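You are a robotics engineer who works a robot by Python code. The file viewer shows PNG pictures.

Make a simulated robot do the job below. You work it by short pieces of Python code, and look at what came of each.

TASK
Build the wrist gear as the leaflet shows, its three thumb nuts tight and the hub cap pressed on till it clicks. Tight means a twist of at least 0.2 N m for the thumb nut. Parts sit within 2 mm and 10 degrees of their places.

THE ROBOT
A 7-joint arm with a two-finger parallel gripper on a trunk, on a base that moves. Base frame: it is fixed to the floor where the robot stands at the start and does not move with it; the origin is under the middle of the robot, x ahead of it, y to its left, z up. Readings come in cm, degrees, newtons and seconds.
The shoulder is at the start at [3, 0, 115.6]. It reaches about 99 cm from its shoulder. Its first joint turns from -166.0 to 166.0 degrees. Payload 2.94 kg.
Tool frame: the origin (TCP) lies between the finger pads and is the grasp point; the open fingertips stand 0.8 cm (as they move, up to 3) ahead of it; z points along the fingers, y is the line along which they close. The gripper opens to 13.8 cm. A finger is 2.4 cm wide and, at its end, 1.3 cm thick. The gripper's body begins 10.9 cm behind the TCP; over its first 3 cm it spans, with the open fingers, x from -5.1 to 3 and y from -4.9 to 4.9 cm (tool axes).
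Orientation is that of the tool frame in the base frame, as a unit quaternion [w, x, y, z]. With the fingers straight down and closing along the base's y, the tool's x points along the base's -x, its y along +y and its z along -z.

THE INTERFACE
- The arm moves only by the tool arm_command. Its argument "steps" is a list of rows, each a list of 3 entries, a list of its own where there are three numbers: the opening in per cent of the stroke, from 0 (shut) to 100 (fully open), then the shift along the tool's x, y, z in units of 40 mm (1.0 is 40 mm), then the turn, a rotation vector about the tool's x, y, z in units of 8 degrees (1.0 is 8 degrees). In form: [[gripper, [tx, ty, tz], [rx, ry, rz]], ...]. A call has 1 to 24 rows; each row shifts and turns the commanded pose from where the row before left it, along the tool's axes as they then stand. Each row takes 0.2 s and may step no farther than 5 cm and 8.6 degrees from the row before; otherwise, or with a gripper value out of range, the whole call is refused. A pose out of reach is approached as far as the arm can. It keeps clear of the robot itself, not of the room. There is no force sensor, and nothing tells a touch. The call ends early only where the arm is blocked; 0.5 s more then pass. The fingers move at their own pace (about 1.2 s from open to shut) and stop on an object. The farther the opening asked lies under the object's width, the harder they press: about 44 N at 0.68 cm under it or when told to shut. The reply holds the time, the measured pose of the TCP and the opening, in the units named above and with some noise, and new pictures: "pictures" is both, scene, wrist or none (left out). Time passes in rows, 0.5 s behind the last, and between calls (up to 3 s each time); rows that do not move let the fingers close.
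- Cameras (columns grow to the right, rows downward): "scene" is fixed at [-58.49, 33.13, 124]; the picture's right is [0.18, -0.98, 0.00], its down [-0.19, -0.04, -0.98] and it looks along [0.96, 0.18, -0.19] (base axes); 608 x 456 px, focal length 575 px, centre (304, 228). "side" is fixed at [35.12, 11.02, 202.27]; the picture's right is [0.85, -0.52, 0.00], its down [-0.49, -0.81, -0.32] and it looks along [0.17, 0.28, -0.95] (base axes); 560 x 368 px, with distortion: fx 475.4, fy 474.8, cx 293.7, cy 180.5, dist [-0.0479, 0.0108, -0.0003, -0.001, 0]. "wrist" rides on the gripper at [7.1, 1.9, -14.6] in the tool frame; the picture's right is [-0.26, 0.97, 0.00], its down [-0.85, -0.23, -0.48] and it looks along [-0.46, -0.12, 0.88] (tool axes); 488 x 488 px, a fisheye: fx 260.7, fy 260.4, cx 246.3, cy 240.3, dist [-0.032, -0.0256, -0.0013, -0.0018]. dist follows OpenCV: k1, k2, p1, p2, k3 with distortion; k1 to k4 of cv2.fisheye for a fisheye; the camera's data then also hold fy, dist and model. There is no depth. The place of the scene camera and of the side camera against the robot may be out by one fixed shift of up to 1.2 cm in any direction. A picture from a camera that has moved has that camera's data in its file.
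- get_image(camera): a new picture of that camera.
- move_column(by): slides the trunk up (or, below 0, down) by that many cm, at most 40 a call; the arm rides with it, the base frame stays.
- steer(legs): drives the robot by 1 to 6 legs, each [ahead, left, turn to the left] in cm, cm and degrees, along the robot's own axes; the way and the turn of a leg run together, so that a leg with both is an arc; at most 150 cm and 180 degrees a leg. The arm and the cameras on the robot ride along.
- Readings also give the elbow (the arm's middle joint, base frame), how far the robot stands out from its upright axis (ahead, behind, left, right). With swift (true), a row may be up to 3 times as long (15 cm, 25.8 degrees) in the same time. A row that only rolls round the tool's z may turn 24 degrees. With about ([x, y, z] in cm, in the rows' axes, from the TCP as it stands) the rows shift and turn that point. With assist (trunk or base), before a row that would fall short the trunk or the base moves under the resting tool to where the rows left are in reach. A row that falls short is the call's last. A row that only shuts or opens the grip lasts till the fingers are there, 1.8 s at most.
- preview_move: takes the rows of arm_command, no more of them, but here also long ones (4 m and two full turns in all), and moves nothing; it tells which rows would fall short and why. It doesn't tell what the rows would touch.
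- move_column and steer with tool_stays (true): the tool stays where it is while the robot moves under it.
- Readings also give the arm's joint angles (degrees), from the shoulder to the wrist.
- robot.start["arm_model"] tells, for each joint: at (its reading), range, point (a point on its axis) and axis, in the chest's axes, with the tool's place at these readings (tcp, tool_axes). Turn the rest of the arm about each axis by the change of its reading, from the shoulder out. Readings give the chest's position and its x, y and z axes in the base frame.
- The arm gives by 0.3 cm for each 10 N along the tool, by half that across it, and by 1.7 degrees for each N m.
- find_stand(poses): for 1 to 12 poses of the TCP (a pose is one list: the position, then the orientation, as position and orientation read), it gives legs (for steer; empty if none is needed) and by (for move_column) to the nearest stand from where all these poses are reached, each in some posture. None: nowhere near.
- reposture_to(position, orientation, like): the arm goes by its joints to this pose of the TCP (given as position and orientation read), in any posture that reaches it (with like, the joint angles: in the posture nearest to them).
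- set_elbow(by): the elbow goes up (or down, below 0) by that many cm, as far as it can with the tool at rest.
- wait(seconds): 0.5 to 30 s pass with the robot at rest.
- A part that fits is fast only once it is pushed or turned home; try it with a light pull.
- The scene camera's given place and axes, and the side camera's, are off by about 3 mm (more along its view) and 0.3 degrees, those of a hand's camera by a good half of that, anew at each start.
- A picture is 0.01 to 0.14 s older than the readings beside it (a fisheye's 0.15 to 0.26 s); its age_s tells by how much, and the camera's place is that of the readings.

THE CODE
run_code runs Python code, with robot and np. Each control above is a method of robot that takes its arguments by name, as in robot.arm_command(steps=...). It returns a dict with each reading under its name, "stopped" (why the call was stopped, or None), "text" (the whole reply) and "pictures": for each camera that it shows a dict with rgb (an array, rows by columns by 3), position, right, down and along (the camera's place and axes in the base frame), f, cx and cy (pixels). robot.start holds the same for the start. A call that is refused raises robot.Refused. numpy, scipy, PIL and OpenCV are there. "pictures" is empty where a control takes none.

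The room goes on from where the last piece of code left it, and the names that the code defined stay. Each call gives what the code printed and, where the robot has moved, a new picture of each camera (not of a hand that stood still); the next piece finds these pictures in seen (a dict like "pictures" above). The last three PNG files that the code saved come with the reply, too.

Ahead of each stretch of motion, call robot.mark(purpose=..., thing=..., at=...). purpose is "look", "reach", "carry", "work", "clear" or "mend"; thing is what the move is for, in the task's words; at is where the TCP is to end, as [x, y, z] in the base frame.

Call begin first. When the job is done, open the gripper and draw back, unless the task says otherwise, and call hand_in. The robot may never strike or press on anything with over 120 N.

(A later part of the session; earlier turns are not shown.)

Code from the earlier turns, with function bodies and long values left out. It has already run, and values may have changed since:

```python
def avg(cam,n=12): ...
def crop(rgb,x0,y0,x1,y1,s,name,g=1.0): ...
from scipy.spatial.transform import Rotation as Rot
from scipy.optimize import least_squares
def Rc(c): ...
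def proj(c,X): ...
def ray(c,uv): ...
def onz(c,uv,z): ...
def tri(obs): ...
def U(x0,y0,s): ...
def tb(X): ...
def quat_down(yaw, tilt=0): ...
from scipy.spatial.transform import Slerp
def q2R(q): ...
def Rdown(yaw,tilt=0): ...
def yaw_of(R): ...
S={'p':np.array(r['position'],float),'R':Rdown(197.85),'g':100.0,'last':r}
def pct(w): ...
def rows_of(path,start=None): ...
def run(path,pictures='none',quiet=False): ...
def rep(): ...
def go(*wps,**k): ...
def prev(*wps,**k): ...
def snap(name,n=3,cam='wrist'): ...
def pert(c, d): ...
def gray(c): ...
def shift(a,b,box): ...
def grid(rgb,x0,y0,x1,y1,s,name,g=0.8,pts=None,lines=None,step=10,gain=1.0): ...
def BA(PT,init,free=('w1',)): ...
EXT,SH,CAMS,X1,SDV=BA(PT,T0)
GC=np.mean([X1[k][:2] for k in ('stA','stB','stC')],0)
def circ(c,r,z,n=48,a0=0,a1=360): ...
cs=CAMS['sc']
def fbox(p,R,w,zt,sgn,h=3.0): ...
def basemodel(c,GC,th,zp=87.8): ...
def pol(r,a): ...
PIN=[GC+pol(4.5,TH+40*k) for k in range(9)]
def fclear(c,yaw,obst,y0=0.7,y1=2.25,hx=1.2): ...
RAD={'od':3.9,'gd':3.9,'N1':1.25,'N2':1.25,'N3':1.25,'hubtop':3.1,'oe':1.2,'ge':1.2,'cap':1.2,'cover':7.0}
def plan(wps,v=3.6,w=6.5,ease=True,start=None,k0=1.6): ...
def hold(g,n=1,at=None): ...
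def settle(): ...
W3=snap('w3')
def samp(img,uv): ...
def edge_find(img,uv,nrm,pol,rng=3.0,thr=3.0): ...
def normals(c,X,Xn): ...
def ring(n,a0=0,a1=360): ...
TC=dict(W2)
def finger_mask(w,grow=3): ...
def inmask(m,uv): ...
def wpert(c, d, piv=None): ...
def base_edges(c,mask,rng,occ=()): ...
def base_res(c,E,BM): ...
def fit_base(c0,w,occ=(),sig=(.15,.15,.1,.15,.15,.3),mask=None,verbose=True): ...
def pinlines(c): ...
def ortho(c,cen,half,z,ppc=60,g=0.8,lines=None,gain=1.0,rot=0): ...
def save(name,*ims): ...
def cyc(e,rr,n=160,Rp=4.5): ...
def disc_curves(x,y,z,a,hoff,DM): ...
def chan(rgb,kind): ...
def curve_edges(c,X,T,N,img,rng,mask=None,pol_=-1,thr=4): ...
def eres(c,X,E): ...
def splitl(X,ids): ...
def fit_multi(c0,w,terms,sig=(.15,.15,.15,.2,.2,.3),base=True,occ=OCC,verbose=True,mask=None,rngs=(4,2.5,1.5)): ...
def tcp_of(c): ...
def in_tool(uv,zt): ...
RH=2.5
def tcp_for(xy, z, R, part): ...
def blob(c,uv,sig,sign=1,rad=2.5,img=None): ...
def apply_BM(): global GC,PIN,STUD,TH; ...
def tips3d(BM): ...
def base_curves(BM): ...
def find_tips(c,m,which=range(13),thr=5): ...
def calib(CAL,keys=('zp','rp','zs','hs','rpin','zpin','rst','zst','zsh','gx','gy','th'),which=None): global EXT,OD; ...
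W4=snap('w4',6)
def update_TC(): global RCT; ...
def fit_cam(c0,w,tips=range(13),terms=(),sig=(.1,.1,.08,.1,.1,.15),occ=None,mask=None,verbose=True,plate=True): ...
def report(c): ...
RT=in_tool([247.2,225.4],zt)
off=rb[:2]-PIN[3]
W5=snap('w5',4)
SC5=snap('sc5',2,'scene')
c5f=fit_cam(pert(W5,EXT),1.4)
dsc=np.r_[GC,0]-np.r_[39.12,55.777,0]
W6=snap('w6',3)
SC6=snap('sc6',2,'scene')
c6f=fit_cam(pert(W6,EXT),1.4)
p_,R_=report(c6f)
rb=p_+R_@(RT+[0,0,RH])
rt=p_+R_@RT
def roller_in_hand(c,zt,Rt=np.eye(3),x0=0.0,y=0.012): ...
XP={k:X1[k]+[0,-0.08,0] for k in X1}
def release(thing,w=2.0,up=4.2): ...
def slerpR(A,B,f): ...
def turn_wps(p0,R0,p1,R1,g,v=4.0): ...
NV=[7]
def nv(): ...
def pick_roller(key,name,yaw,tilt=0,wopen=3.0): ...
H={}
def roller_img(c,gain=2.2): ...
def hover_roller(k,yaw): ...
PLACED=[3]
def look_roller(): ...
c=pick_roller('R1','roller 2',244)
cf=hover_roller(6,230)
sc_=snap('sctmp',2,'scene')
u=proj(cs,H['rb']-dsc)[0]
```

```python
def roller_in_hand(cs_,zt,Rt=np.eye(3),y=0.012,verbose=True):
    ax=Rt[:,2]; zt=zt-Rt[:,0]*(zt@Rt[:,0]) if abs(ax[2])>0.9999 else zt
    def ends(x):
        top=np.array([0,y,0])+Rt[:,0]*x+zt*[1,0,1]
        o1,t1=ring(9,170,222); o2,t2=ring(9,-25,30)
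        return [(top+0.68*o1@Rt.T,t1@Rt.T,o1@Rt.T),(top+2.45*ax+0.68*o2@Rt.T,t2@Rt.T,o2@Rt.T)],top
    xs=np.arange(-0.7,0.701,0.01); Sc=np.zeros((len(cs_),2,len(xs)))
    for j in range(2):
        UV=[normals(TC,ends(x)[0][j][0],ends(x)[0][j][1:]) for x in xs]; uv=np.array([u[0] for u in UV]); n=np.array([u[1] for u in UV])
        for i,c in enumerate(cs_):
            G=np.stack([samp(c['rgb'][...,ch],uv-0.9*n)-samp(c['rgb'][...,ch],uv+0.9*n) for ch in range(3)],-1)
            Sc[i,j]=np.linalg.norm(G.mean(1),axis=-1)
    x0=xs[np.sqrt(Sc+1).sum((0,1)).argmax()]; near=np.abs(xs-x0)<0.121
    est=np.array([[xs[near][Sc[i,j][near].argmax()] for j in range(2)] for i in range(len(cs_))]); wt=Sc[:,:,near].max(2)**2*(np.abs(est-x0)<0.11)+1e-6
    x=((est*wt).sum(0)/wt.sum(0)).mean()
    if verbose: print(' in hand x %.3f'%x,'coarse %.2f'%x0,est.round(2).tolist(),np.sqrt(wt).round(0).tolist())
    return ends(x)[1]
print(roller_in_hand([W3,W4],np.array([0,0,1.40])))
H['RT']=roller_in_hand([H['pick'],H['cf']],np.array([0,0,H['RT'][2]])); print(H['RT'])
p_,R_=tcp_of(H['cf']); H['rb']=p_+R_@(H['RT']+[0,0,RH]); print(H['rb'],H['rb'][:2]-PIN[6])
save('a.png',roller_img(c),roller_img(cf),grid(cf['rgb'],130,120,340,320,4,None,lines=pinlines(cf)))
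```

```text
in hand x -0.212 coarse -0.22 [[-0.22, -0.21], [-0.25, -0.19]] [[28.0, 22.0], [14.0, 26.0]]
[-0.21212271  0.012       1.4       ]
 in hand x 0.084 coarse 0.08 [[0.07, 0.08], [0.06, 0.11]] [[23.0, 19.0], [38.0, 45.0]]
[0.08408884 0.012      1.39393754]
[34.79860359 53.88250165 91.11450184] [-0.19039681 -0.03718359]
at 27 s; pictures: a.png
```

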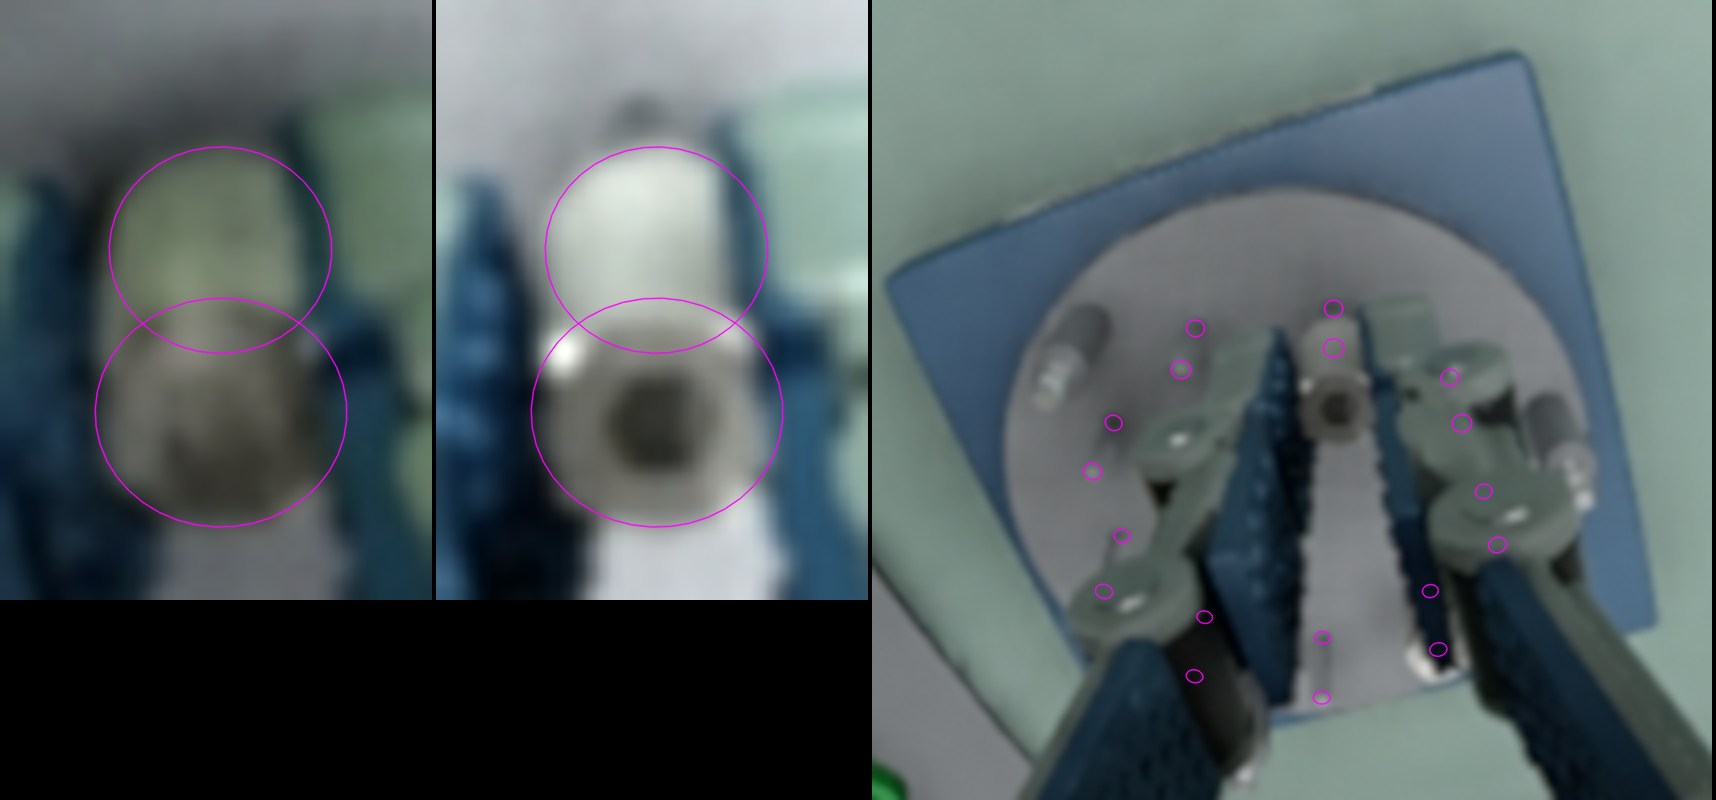

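```python
def look_roller():
    k=H['k']; c=snap(nv(),4)
    cf=fit_cam(pert(c,EXT),1.4,tips=[i for i in range(13) if i not in PLACED and i!=k],occ=[(PIN[i],0.7 if i in PLACED else 0.25) for i in range(9)])
    H['RT']=roller_in_hand([H['pick'],cf],H['zt'],H['Rt'])
    p_,R_=report(cf); rb=p_+R_@(H['RT']+RH*H['Rt'][:,2]); H['rb']=rb; H['cf']=cf; print(' bottom',rb.round(3),'off',(rb[:2]-PIN[k]).round(3)); return cf
def pick_roller(key,name,yaw,tilt=0,wopen=3.0):
    Y=Rdown(yaw,tilt); top=XP[key]; V=Rdown(yaw)
    Rt=Y.T@V; grip=np.array([0,0,2.15])
    tcp=top+[0,0,-0.7]-Y@grip
    robot.mark(purpose='reach',thing=name,at=[float(v) for v in tcp])
    path=plan([(np.r_[S['p'][:2]*0.3+tcp[:2]*0.7,max(S['p'][2],95.5)],slerpR(S['R'],Y,0.75),pct(wopen),4.2),(tcp+[0,0,3.8],Y,pct(wopen),3.5),(tcp,Y,pct(wopen),1.5)])
    run(path,quiet=True); run(hold(pct(1.05)))
    assert 1.2<S['last']['gripper_width']<1.5
    c=snap(nv(),4); ca_=pert(c,EXT); p_,R_=tcp_of(ca_)
    z=(p_[2]+S['p'][2]+S['last']['position'][2])/3; print(' cam tcp',p_.round(2),'z used',round(z,2))
    zt=Y.T@(top-np.r_[S['p'][:2],z])
    RT=roller_in_hand([c],zt,Rt)
    H.update(RT=RT,Rt=Rt,tilt=tilt,name=name,pick=c,zt=zt); return c
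def insert_roller():
    k=H['k']; off=H['rb'][:2]-PIN[k]; dz=H['rb'][2]-88.08; p=S['p']+np.r_[-off,0]; R,g=S['R'],S['g']
    assert np.linalg.norm(off)<0.6 and 2.7<dz<3.4
    zs=[0.1,0.3,0.6,1.0,1.6,2.2,dz-0.3,dz]
    run([(p-[0,0,z],R,g) for z in zs],quiet=True); settle(); rep()
    c=snap(nv(),3); cf=fit_cam(pert(c,EXT),1.4,tips=[i for i in range(13) if i not in PLACED and i!=k],occ=[(PIN[i],0.7 if i in PLACED else 0.25) for i in range(9)])
    p_,R_=report(cf); RT=roller_in_hand([cf],H['zt'],H['Rt']); rb=p_+R_@(RT+RH*H['Rt'][:,2]); print(' seated bottom',rb.round(3),'off',(rb[:2]-PIN[k]).round(3))
    H['seat']=roller_img(cf)
    ok=abs(rb[2]-88.1)<0.2 and np.linalg.norm(rb[:2]-PIN[k])<0.15 and np.linalg.norm(RT-H['RT'])<0.1
    if not ok: save('a.png',H['seat']); raise RuntimeError('check the seat')
    PLACED.append(k)
def cycle(key,name,ypick,k,yplace,tilt=0):
    insert_roller(); im=H['seat']; release(H['name'])
    c=pick_roller(key,name,ypick,tilt); cf=hover_roller(k,yplace)
    save('a.png',im,roller_img(c),roller_img(cf))
H['zt']=np.array([0,0,H['RT'][2]])
cycle('R2','roller 3',250,1,260)
```

```text
t 29.0 cmd [35.1  53.84 91.96] err [-0.04  0.24  0.17] rot [ 0.26  0.25 -0.05] w 1.32 J [-52.3, 32.7, 9.4, 108.4, -7.4, 39.3, 33.8] chest [22.37, 7.21, 115.71]
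 fit d [ 0.16  0.01 -0.07  0.03  0.03 -0.06] rim 51 0.29 sq 29 0.41 tips 0 
 true tcp [35.077 53.954 92.056] -cmd [-0.022  0.112  0.096] rot [ 0.21  0.38 -0.09]
 in hand x 0.035 coarse 0.02 [[-0.03, 0.1]] [[28.0, 36.0]]
 seated bottom [35.019 53.949 88.162] off [0.03  0.029]
t 35.1 cmd [74.74 51.31 89.91] err [ 0.13  0.3  -0.21] rot [-0.09 -0.07  0.05] w 1.42 J [-18.5, 62.0, 10.7, 55.3, -10.5, 63.6, -24.0] chest [22.39, 7.21, 115.71]
 cam tcp [74.78 51.43 89.81] z used 89.81
 in hand x 0.485 coarse 0.43 [[0.42, 0.55]] [[25.0, 0.0]]
t 38.8 cmd [43.68 56.33 94.94] err [ 0.17  0.17 -0.11] rot [0.01 0.16 0.02] w 1.42 J [-39.7, 36.2, 15.4, 96.8, -11.9, 48.8, -2.1] chest [22.39, 7.21, 115.71]
 fit d [ 0.07  0.18 -0.01  0.03 -0.02 -0.02] rim 79 0.19 sq 74 0.32 tips 8 0.18
 in hand x 0.092 coarse 0.09 [[0.06, 0.14], [0.03, 0.15]] [[9.0, 25.0], [16.0, 32.0]]
 true tcp [43.719 56.38  94.896] -cmd [ 0.035  0.053 -0.048] rot [-0.17  0.13  0.03]
 bottom [43.682 56.28  91.052] off [0.095 0.429]
at 39 s; pictures: scene, wrist, side, a.png
```

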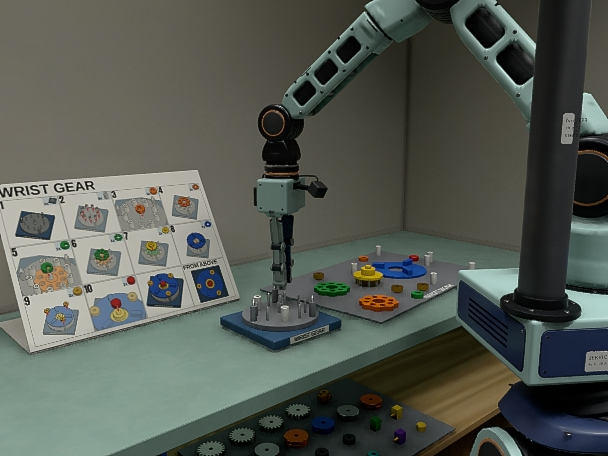

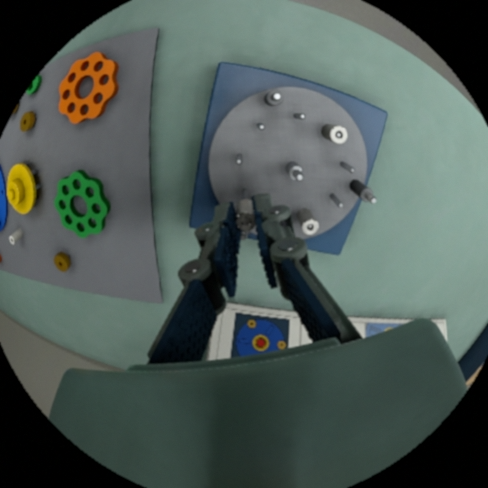

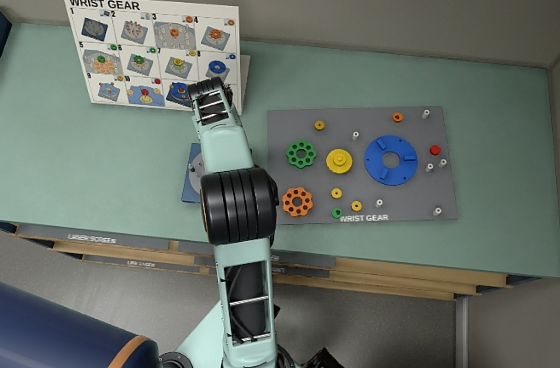

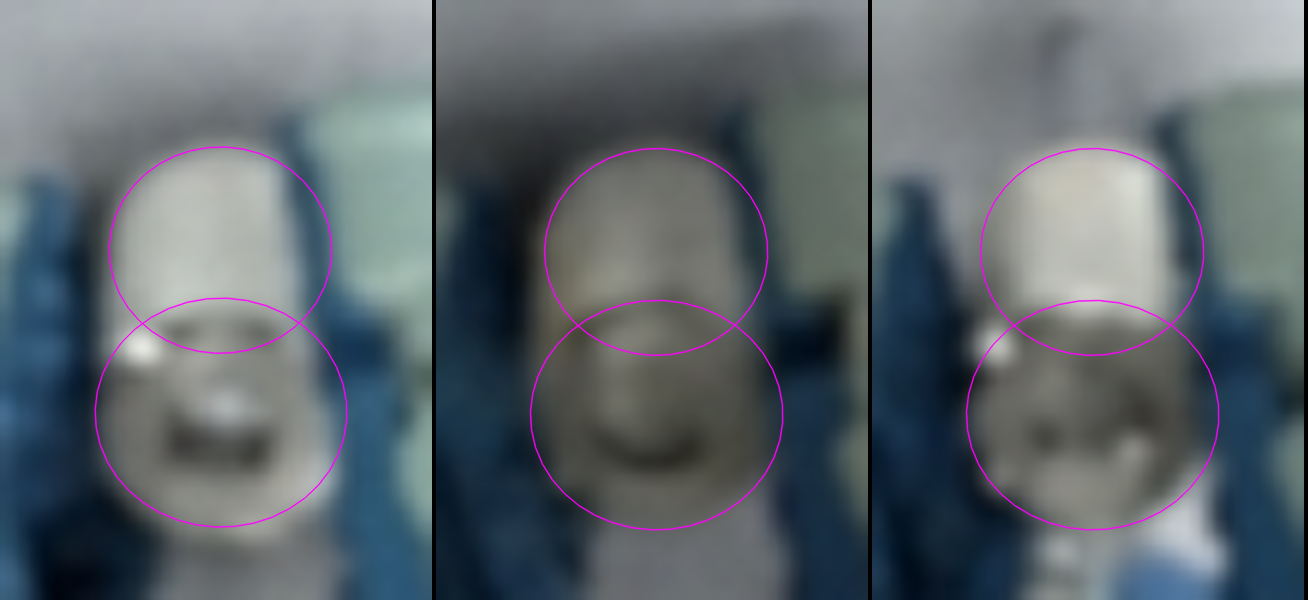

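```python
def pick_roller(key,name,yaw,tilt=0,wopen=3.0):
    Y=Rdown(yaw,tilt); top=XP[key]; V=Rdown(yaw)
    Rt=Y.T@V; grip=np.array([0,0,2.15])
    tcp=top+[0,0,-0.7]-Y@grip
    robot.mark(purpose='reach',thing=name,at=[float(v) for v in tcp])
    path=plan([(np.r_[S['p'][:2]*0.3+tcp[:2]*0.7,max(S['p'][2],95.5)],slerpR(S['R'],Y,0.75),pct(wopen),4.2),(tcp+[0,0,3.8],Y,pct(wopen),3.5),(tcp,Y,pct(wopen),1.5)])
    run(path,quiet=True); run(hold(pct(1.05)))
    assert 1.2<S['last']['gripper_width']<1.55
    c=snap(nv(),4); ca_=pert(c,EXT); p_,R_=tcp_of(ca_)
    z=(p_[2]+S['p'][2]+S['last']['position'][2])/3; print(' cam tcp',p_.round(2),'z used',round(z,2))
    zt=Y.T@(top-np.r_[S['p'][:2],z])
    RT=roller_in_hand([c],zt,Rt)
    if np.linalg.norm(RT-zt)>0.3: RT=zt+[0.05,0.012,0]
    H.update(RT=RT,Rt=Rt,tilt=tilt,name=name,pick=c,zt=zt); return c
def mat_clear(key,gone,yaws,y1=2.75):
    ob=[(XP[j][:2],RAD[j]) for j in RAD if j!=key and j not in gone]
    print(key,' '.join('%d:%.1f'%(y,fclear(XP[key][:2],y,ob,0.7,y1)) for y in yaws))
mat_clear('R7',['R1','R2','R4'],range(120,260,10)); mat_clear('R6',['R1','R2','R4','R7'],range(120,260,10))
cycle('R3','roller 4',266,5,268)
```

```text
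R7 120:0.6 130:1.1 140:1.4 150:1.3 160:0.9 170:0.5 180:0.2 190:0.0 200:-0.0 210:0.0 220:0.2 230:0.1 240:0.0 250:-0.0
R6 120:0.7 130:0.3 140:-0.0 150:0.0 160:0.2 170:0.2 180:0.1 190:-0.0 200:0.1 210:0.4 220:0.9 230:1.3 240:1.6 250:1.7
t 41.1 cmd [43.59 55.9  91.97] err [ 0.09  0.08 -0.06] rot [0.01 0.16 0.02] w 1.42 J [-40.1, 38.5, 14.6, 98.3, -12.7, 45.0, -1.4] chest [22.4, 7.2, 115.71]
 fit d [ 0.09  0.17 -0.09 -0.02 -0.06 -0.01] rim 76 0.27 sq 73 0.33 tips 8 0.21
 true tcp [43.622 56.011 92.025] -cmd [0.033 0.114 0.053] rot [-0.17  0.09  0.03]
 in hand x 0.120 coarse 0.12 [[0.1, 0.14]] [[34.0, 28.0]]
 seated bottom [43.583 55.884 88.182] off [-0.005  0.033]
t 47.0 cmd [75.34 45.87 89.91] err [0.1  0.22 0.16] rot [-0.07  0.25 -0.13] w 1.4 J [-11.8, 56.5, 13.8, 66.7, -13.3, 58.5, -41.6] chest [22.39, 7.21, 115.71]
 cam tcp [75.36 46.02 90.05] z used 90.01
 in hand x 0.155 coarse 0.15 [[0.14, 0.17]] [[39.0, 14.0]]
t 51.0 cmd [34.86 57.13 95.15] err [-0.04  0.11  0.02] rot [ 0.09  0.4  -0.27] w 1.4 J [-46.5, 34.3, 18.8, 100.4, -13.7, 47.6, 1.4] chest [22.39, 7.21, 115.71]
 fit d [ 0.11  0.04  0.03 -0.    0.12  0.07] rim 68 0.16 sq 43 0.2 tips 6 0.45
 in hand x 0.168 coarse 0.16 [[0.14, 0.17], [0.14, 0.2]] [[39.0, 14.0], [66.0, 35.0]]
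 true tcp [34.883 57.244 95.203] -cmd [0.019 0.113 0.055] rot [-0.03  0.55  0.03]
 bottom [34.827 57.074 91.156] off [-0.02   0.097]
at 51 s; pictures: scene, wrist, side, a.png
```

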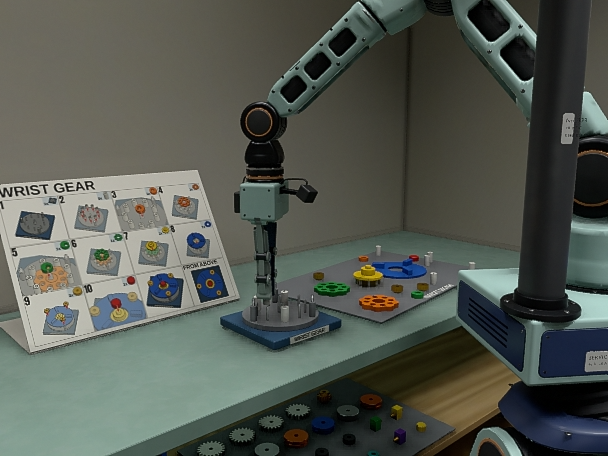

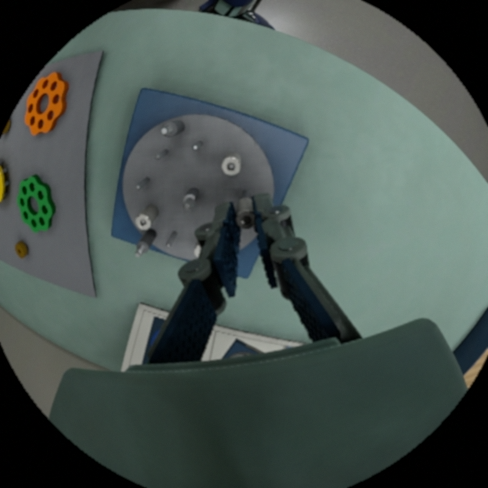

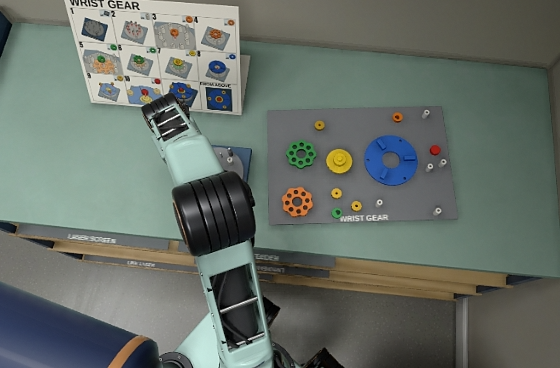

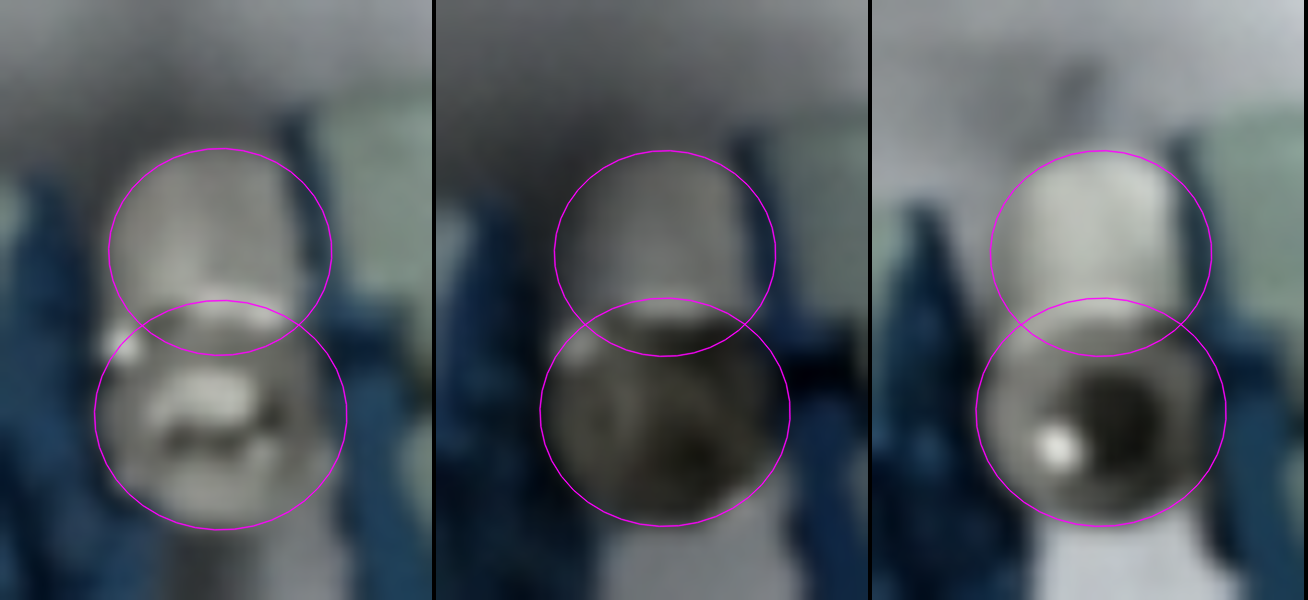

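```python
cycle('R8','roller 5',272,7,319)
```

```text
t 53.4 cmd [34.88 57.03 92.07] err [0.1  0.23 0.02] rot [-0.07  0.41 -0.27] w 1.4 J [-47.3, 37.2, 17.8, 101.1, -14.9, 44.2, 2.3] chest [22.4, 7.18, 115.71]
 fit d [0.1  0.12 0.03 0.06 0.18 0.16] rim 63 0.16 sq 45 0.31 tips 6 0.41
 true tcp [34.873 57.169 92.258] -cmd [-0.012  0.135  0.187] rot [-0.17  0.54  0.05]
 in hand x 0.175 coarse 0.18 [[0.17, 0.18]] [[12.0, 34.0]]
 seated bottom [34.817 56.982 88.212] off [-0.03   0.005]
t 59.4 cmd [70.08 27.4  89.91] err [0.16 0.15 0.06] rot [-0.16  0.16 -0.06] w 1.32 J [3.4, 37.7, 11.5, 104.0, -11.2, 39.7, -59.7] chest [22.39, 7.21, 115.75]
 cam tcp [70.05 27.46 89.94] z used 89.94
 in hand x 0.530 coarse 0.50 [[0.49, 0.57]] [[34.0, 5.0]]
t 63.5 cmd [37.03 51.71 95.08] err [-0.04  0.05 -0.09] rot [-0.17  0.19 -0.22] w 1.32 J [-32.9, 30.1, 29.5, 111.2, -20.6, 43.9, -46.8] chest [22.39, 7.21, 115.75]
 fit d [-0.04  0.03 -0.02 -0.06 -0.01 -0.04] rim 61 0.13 sq 33 0.25 tips 5 0.27
 in hand x 0.527 coarse 0.51 [[0.49, 0.57], [0.48, 0.63]] [[34.0, 5.0], [49.0, 0.0]]
 true tcp [36.873 51.647 95.045] -cmd [-0.16  -0.064 -0.032] rot [-0.11  0.21 -0.16]
 bottom [37.247 51.284 91.067] off [ 0.184 -0.385]
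at 64 s; pictures: scene, wrist, side, a.png
```

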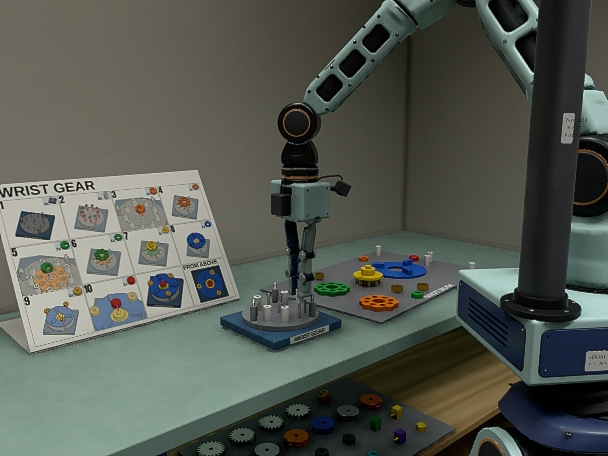

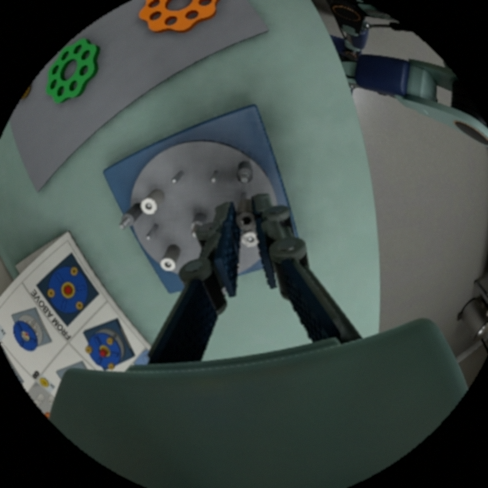

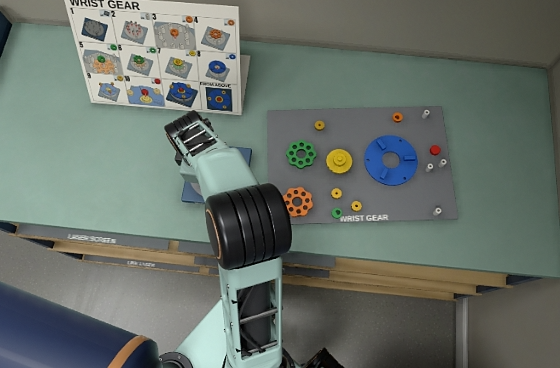

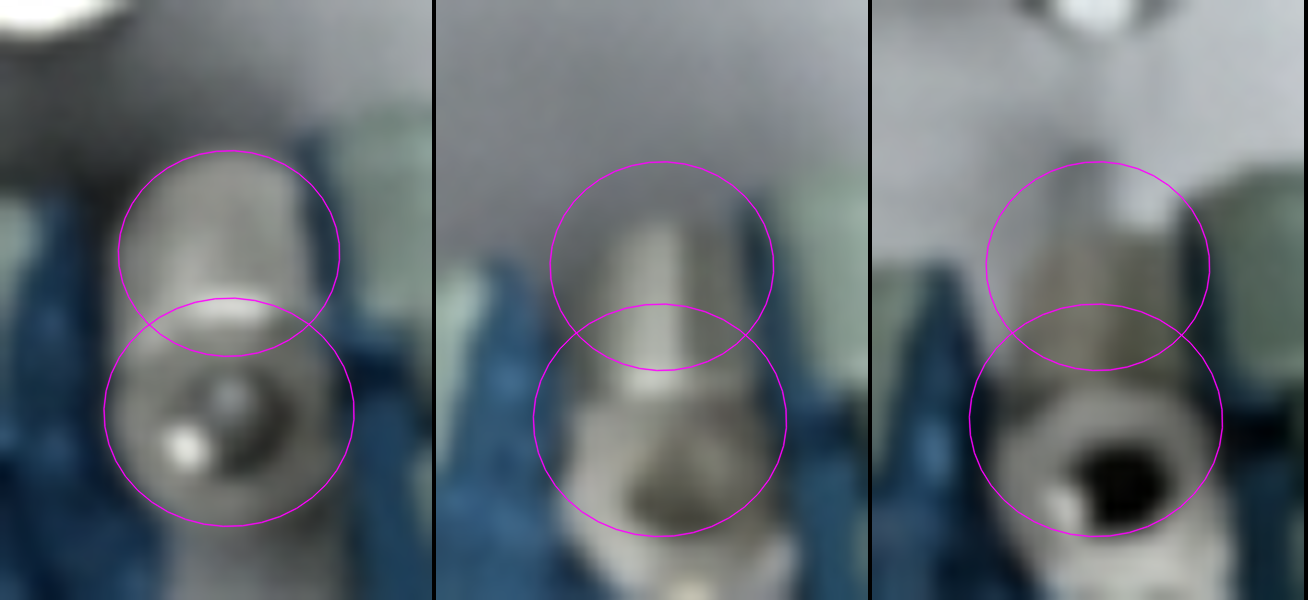

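```python
def roller_in_hand(cs_,zt,Rt=np.eye(3),y=0.012,verbose=True,lo=-0.2,hi=0.3):
    ax=Rt[:,2]
    def ends(x):
        top=np.array([0,y,0])+Rt[:,0]*x+zt*[1,0,1]
        o1,t1=ring(9,170,222); o2,t2=ring(9,-25,30)
        return [(top+0.70*o1@Rt.T,t1@Rt.T,o1@Rt.T),(top+2.5*ax+0.69*o2@Rt.T,t2@Rt.T,o2@Rt.T)],top
    xs=np.arange(lo,hi+.001,0.01); Sc=np.zeros((len(cs_),2,len(xs)))
    for j in range(2):
        UV=[normals(TC,ends(x)[0][j][0],ends(x)[0][j][1:]) for x in xs]; uv=np.array([u[0] for u in UV]); n=np.array([u[1] for u in UV])
        for i,c in enumerate(cs_):
            G=np.stack([samp(c['rgb'][...,ch],uv-0.9*n)-samp(c['rgb'][...,ch],uv+0.9*n) for ch in range(3)],-1)
            Sc[i,j]=np.linalg.norm(G.mean(1),axis=-1)
    x0=xs[np.sqrt(Sc+1).sum((0,1)).argmax()]; near=np.abs(xs-x0)<0.101
    est=np.array([[xs[near][Sc[i,j][near].argmax()] for j in range(2)] for i in range(len(cs_))]); wt=np.minimum(Sc[:,:,near].max(2),30)**2*(np.abs(est-x0)<0.09)+1e-6
    x=(est*wt).sum()/wt.sum()
    if verbose: print(' in hand x %.3f'%x,'coarse %.2f'%x0,est.round(2).tolist(),np.sqrt(wt).round(0).tolist())
    return ends(x)[1]
def remeasure(**k):
    H['RT']=roller_in_hand([H['pick'],H['cf']],H['zt'],H['Rt'],**k)
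    p_,R_=tcp_of(H['cf']); H['rb']=p_+R_@(H['RT']+RH*H['Rt'][:,2]); print(H['rb'],H['rb'][:2]-PIN[H['k']])
    sc_=snap('sctmp',2,'scene'); u=proj(cs,H['rb']-dsc)[0]
    save('a.png',roller_img(H['pick']),roller_img(H['cf']),grid(sc_['rgb'],u[0]-20,u[1]-25,u[0]+20,u[1]+15,15,None,lines=[proj(cs,circ(H['rb'],0.7,H['rb'][2])-dsc),proj(cs,circ(PIN[H['k']],0.22,90.5)-dsc)]))
remeasure()
```

```text
in hand x 0.063 coarse 0.09 [[0.05, 0.08], [-0.01, 0.07]] [[19.0, 13.0], [0.0, 15.0]]
[36.89743653 51.58929387 91.0677024 ] [-0.16559556 -0.07963899]
at 64 s; pictures: a.png
```

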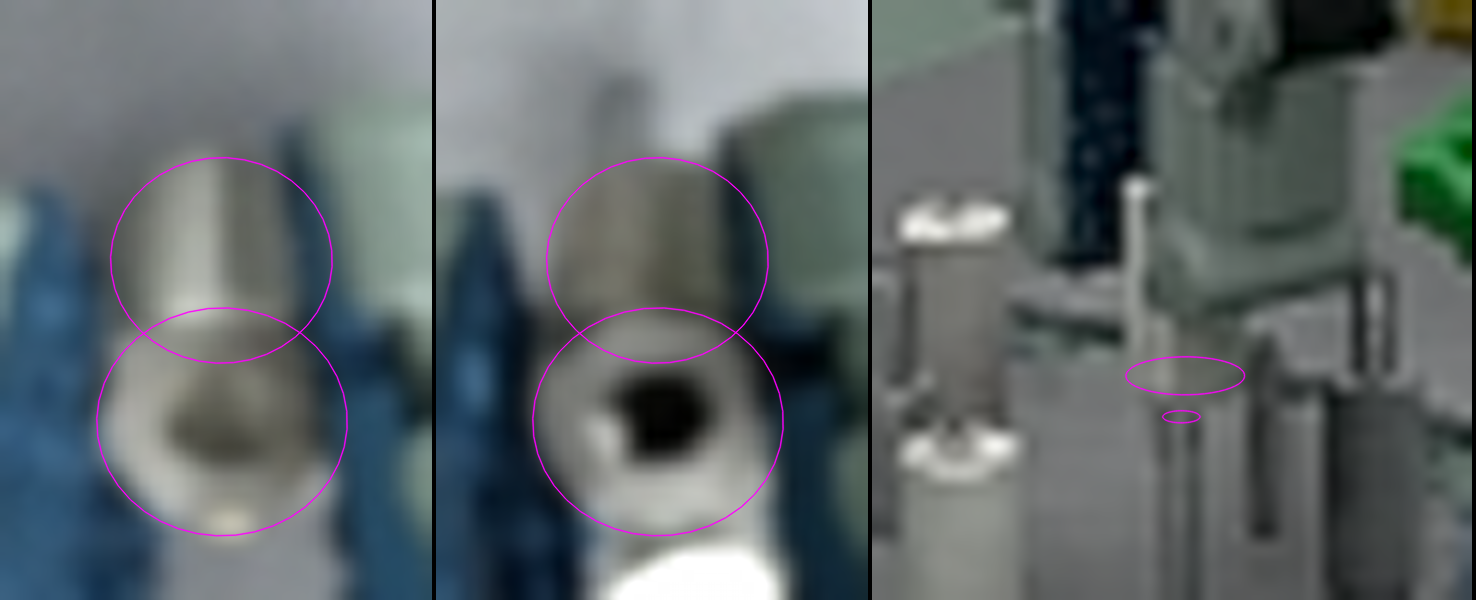

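```python
cycle('R9','roller 6',285,2,327)
```

```text
t 65.9 cmd [37.2  51.79 92.09] err [0.1  0.12 0.02] rot [-0.13  0.3  -0.11] w 1.32 J [-34.4, 33.7, 27.7, 111.3, -22.9, 40.7, -45.3] chest [22.37, 7.17, 115.75]
 fit d [-0.07  0.17 -0.06 -0.02  0.03 -0.  ] rim 62 0.31 sq 33 0.24 tips 4 0.19
 true tcp [37.045 51.791 92.173] -cmd [-0.153  0.     0.083] rot [-0.24  0.36 -0.13]
 in hand x 0.090 coarse 0.09 [[0.09, 0.09]] [[30.0, 19.0]]
 seated bottom [37.08  51.706 88.195] off [0.017 0.037]
t 73.2 cmd [81.35 17.98 89.91] err [ 0.02  0.19 -0.07] rot [-0.34  0.12  0.11] w 1.36 J [17.1, 47.9, 14.4, 84.4, -14.3, 49.7, -85.4] chest [22.39, 7.21, 115.75]
 cam tcp [81.31 18.   90.06] z used 89.94
 in hand x 0.238 coarse 0.24 [[0.21, 0.3]] [[11.0, 8.0]]
t 78.3 cmd [42.22 58.82 95.07] err [-0.03  0.19  0.15] rot [-0.11  0.03 -0.1 ] w 1.36 J [-33.1, 40.9, 29.5, 92.2, -23.7, 53.4, -58.1] chest [22.39, 7.21, 115.75]
 fit d [-0.08  0.11 -0.09  0.07 -0.07 -0.04] rim 67 0.2 sq 67 0.14 tips 5 0.28
 in hand x 0.140 coarse 0.19 [[0.21, 0.29], [0.13, 0.14]] [[11.0, 0.0], [30.0, 4.0]]
 true tcp [42.013 58.921 95.274] -cmd [-0.202  0.106  0.2  ] rot [-0.09 -0.1  -0.07]
 bottom [42.13  58.829 91.3  ] off [-0.278  0.153]
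at 78 s; pictures: scene, wrist, side, a.png
```

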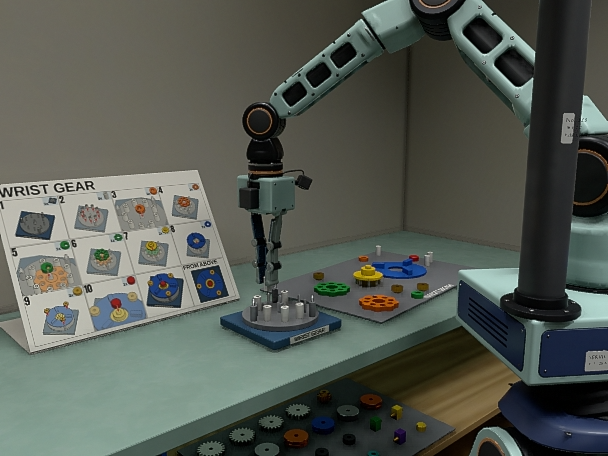

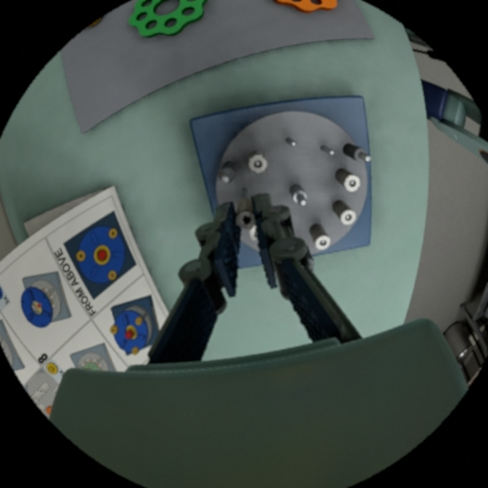

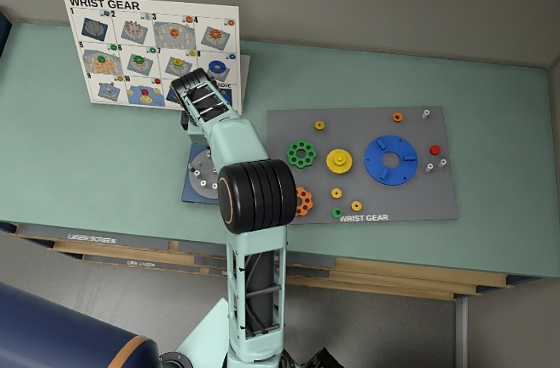

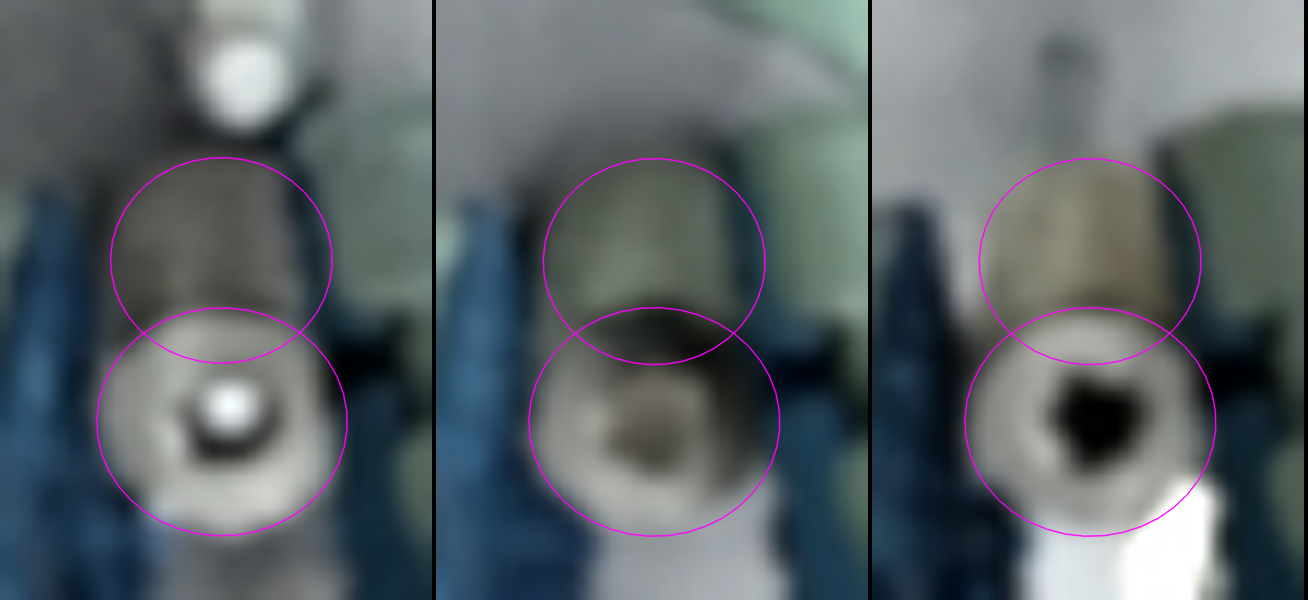

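```python
cycle('R7','roller 7',322,4,200)
```

```text
t 80.6 cmd [42.49 58.66 91.85] err [0.04 0.27 0.28] rot [ 0.03  0.11 -0.1 ] w 1.36 J [-33.5, 43.7, 28.1, 93.1, -25.3, 49.7, -57.4] chest [22.36, 7.18, 115.75]
 fit d [-0.18  0.02 -0.04  0.03 -0.09 -0.01] rim 62 0.25 sq 41 0.18 tips 3 0.2
 true tcp [42.319 58.758 92.124] -cmd [-0.174  0.096  0.27 ] rot [ 0.01 -0.13 -0.04]
 in hand x 0.141 coarse 0.14 [[0.13, 0.15]] [[19.0, 22.0]]
 seated bottom [42.44  58.672 88.149] off [ 0.032 -0.004]
t 86.8 cmd [86.65 28.49 89.91] err [-0.    0.17 -0.08] rot [0.04 0.11 0.19] w 1.34 J [11.0, 61.3, 24.1, 60.1, -23.8, 62.9, -111.9] chest [22.39, 7.21, 115.75]
 cam tcp [86.68 28.41 89.83] z used 89.86
 in hand x 0.210 coarse 0.21 [[0.21, 0.21]] [[30.0, 25.0]]
t 92.5 cmd [36.9  59.47 94.99] err [0.04 0.28 0.07] rot [0.09 0.13 0.15] w 1.34 J [-56.4, 36.6, 3.9, 94.2, -2.8, 49.2, 59.1] chest [22.39, 7.21, 115.75]
 fit d [ 0.09 -0.09 -0.02  0.04 -0.05  0.01] rim 63 0.18 sq 41 0.29 tips 3 0.27
 in hand x 0.218 coarse 0.22 [[0.21, 0.21], [0.22, 0.23]] [[30.0, 25.0], [28.0, 30.0]]
 true tcp [36.99  59.587 95.06 ] -cmd [0.085 0.116 0.066] rot [0.22 0.17 0.11]
 bottom [36.77  59.538 91.166] off [0.066 0.127]
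at 93 s; pictures: scene, wrist, side, a.png
```

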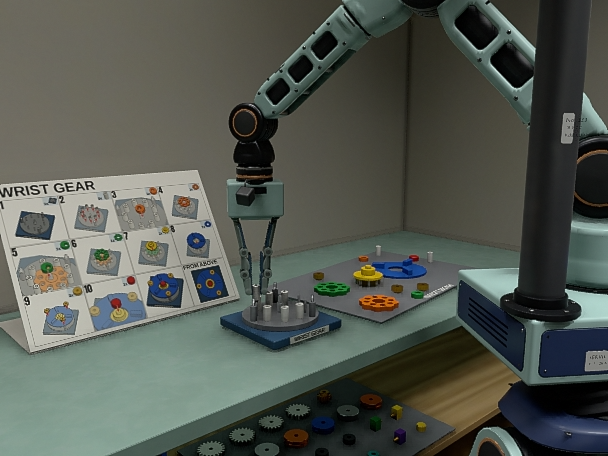

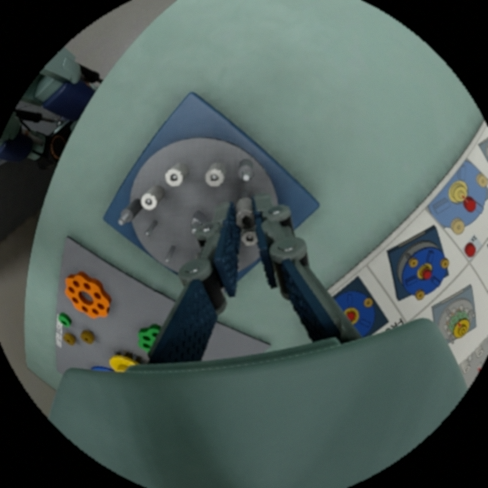

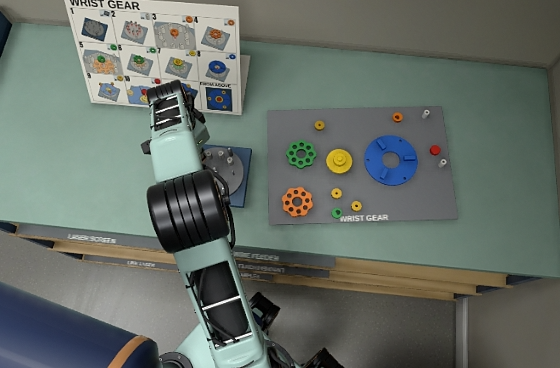

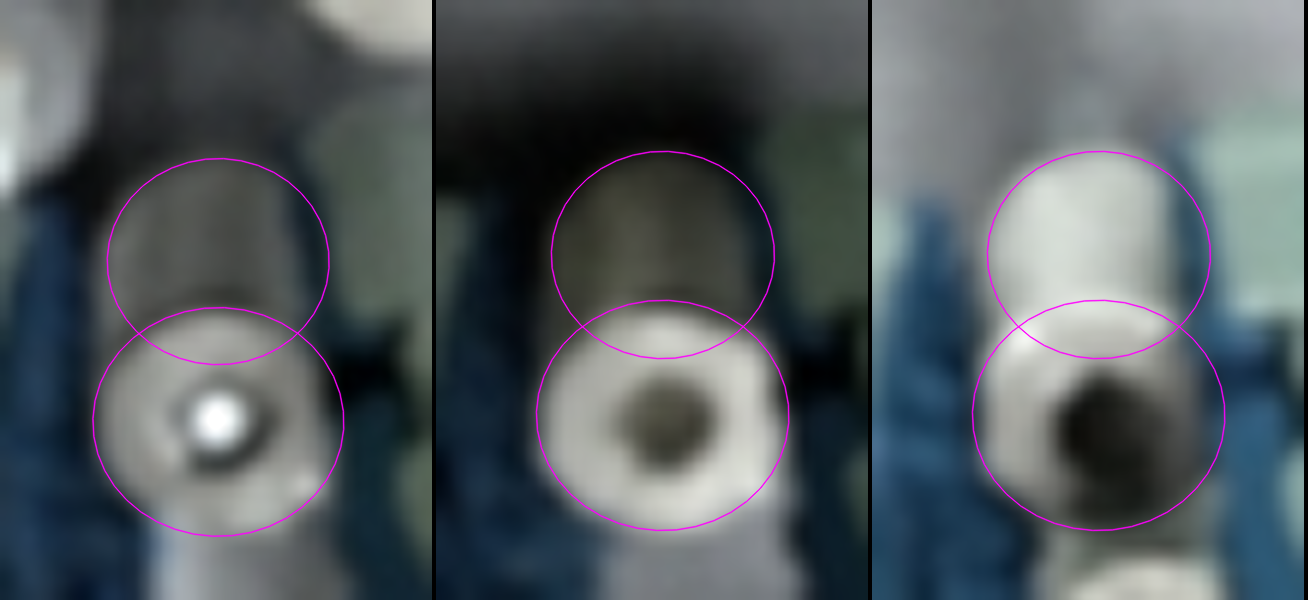

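```python
def reach_test(p,R):
    rows=rows_of([(np.r_[p[:2],96.0],R,20),(np.asarray(p,float),R,20)]); return robot.preview_move(steps=rows)['text']
print(reach_test(XP['R6']+[0,0,1.45],Rdown(236)))
for t in (-15,-20): Y=Rdown(208,t); print(t,reach_test(XP['R5']+[0,0,-0.7]-Y@[0,0,2.15],Y))
t_=reach_test(XP['R6']+[0,0,1.45],Rdown(236))
if 'every row' in t_: cycle('R6','roller 8',236,8,208)
```

```text
every row is in reach
-15 every row is in reach
-20 every row is in reach
t 94.8 cmd [36.84 59.34 91.91] err [0.07 0.2  0.13] rot [0.34 0.06 0.04] w 1.34 J [-56.5, 39.2, 3.7, 95.5, -3.0, 45.0, 59.3] chest [22.38, 7.2, 115.75]
 fit d [ 0.08 -0.06  0.    0.07  0.04 -0.  ] rim 61 0.22 sq 40 0.29 tips 2 0.41
 true tcp [36.913 59.43  92.005] -cmd [0.075 0.087 0.097] rot [0.34 0.1  0.09]
 in hand x 0.207 coarse 0.21 [[0.2, 0.21]] [[18.0, 30.0]]
 seated bottom [36.708 59.394 88.111] off [ 0.005 -0.017]
t 101.8 cmd [90.34 27.69 89.91] err [ 0.26  0.19 -0.15] rot [-0.05  0.1  -0.21] w 1.33 J [3.7, 67.2, 7.5, 44.2, -7.4, 68.9, -36.1] chest [22.39, 7.21, 115.75]
 cam tcp [90.42 27.88 89.79] z used 89.82
 in hand x 0.230 coarse 0.23 [[0.24, 0.22]] [[30.0, 30.0]]
t 106.5 cmd [40.31 51.38 94.96] err [ 0.04  0.29 -0.08] rot [0.06 0.25 0.38] w 1.33 J [-46.8, 28.2, 7.4, 109.6, -4.8, 42.4, 46.3] chest [22.39, 7.21, 115.75]
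 fit d [-0.01 -0.03 -0.04 -0.02 -0.01 -0.04] rim 66 0.23 sq 43 0.23 tips 3 0.12
 in hand x 0.230 coarse 0.23 [[0.24, 0.22], [0.23, 0.23]] [[30.0, 30.0], [30.0, 30.0]]
 true tcp [40.361 51.513 95.017] -cmd [0.054 0.138 0.057] rot [0.07 0.21 0.34]
 bottom [40.139 51.419 91.158] off [0.04  0.141]
at 106 s; pictures: scene, wrist, side, a.png
```

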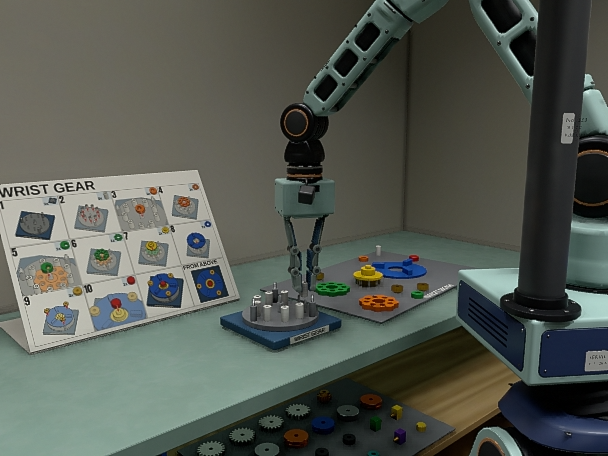

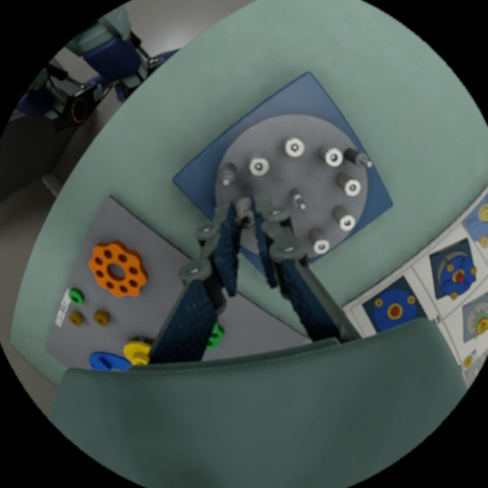

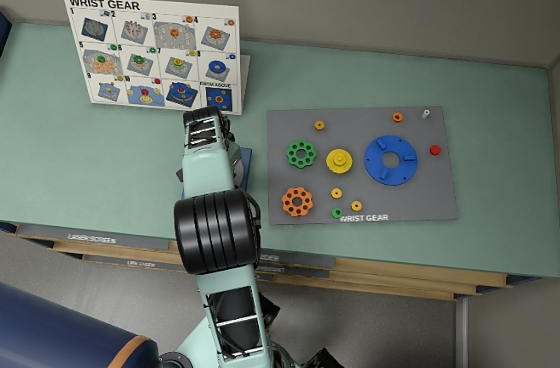

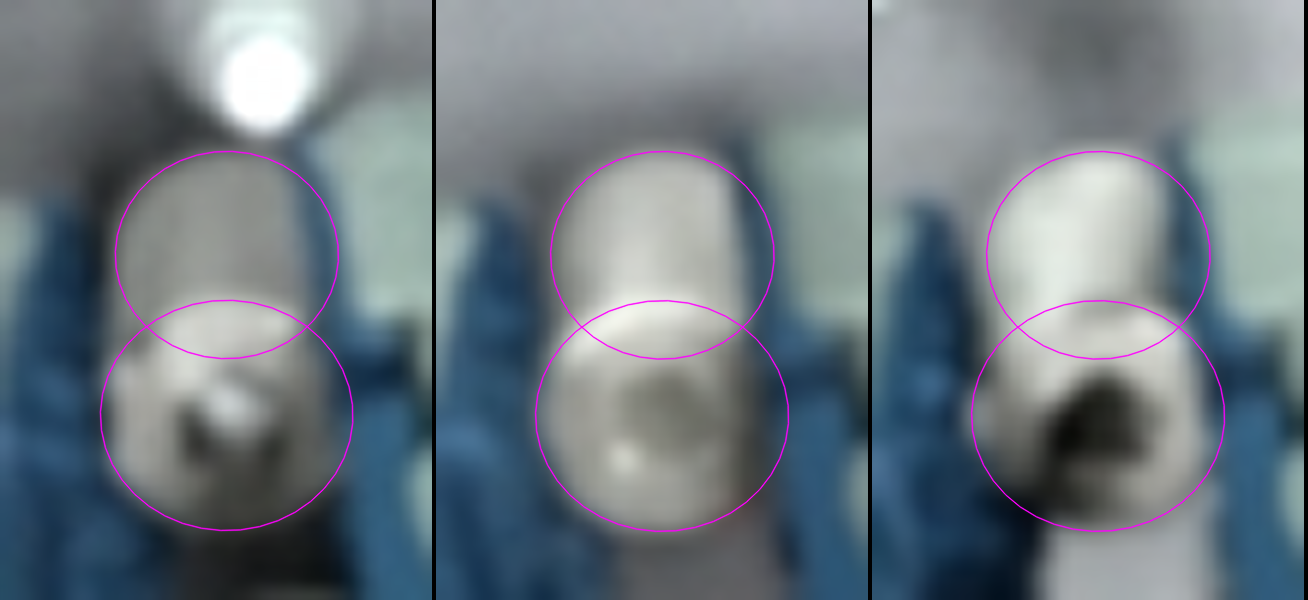

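```python
XP['R5']=XP['R5']+[-0.15,-0.12,0]
cycle('R5','roller 9',210,0,233,tilt=-18)
sc_=snap('sctmp',2,'scene'); u=proj(cs,H['rb']-dsc)[0]
save('b.png',grid(sc_['rgb'],u[0]-20,u[1]-25,u[0]+20,u[1]+15,15,None,lines=[proj(cs,circ(H['rb'],0.7,H['rb'][2])-dsc),proj(cs,circ(PIN[H['k']],0.22,90.5)-dsc)]),grid(H['cf']['rgb'],200,160,320,280,5,None,lines=pinlines(H['cf'])))
```

```text
t 109.0 cmd [40.27 51.23 91.88] err [-0.03  0.16  0.01] rot [ 0.31  0.19 -0.12] w 1.33 J [-47.3, 31.4, 6.7, 110.7, -5.3, 38.1, 47.2] chest [22.39, 7.21, 115.75]
 fit d [ 0.06 -0.15 -0.12 -0.03 -0.05 -0.04] rim 63 0.3 sq 42 0.28 tips 2 0.18
 true tcp [40.327 51.307 91.994] -cmd [0.06  0.073 0.112] rot [ 0.15  0.17 -0.04]
 in hand x 0.220 coarse 0.21 [[0.21, 0.23]] [[30.0, 30.0]]
 seated bottom [40.115 51.225 88.135] off [ 0.017 -0.053]
t 115.4 cmd [94.34 40.88 89.81] err [ 0.06  0.05 -0.21] rot [ 0.16  0.17 -0.15] w 1.37 J [-4.7, 68.3, 6.0, 44.4, -4.6, 49.7, -3.4] chest [22.39, 7.21, 115.75]
 cam tcp [94.33 40.95 89.71] z used 89.7
 in hand x 0.170 coarse 0.17 [[0.17, 0.17]] [[30.0, 8.0]]
t 120.0 cmd [42.39 52.53 94.84] err [0.26 0.09 0.04] rot [ 0.09  0.45 -0.17] w 1.37 J [-52.9, 22.6, 1.1, 122.4, -18.3, 18.8, 35.3] chest [22.39, 7.21, 115.75]
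 fit d [-0.02 -0.02 -0.01 -0.04 -0.12 -0.01] rim 70 0.23 sq 49 0.38 tips 3 0.33
 in hand x 0.175 coarse 0.19 [[0.17, 0.17], [0.18, 0.09]] [[30.0, 8.0], [30.0, 0.0]]
 true tcp [42.597 52.577 94.904] -cmd [0.21  0.05  0.061] rot [-0.04  0.24 -0.08]
 bottom [42.867 52.973 91.16 ] off [0.192 0.043]
at 120 s; pictures: scene, wrist, side, a.png, b.png
```

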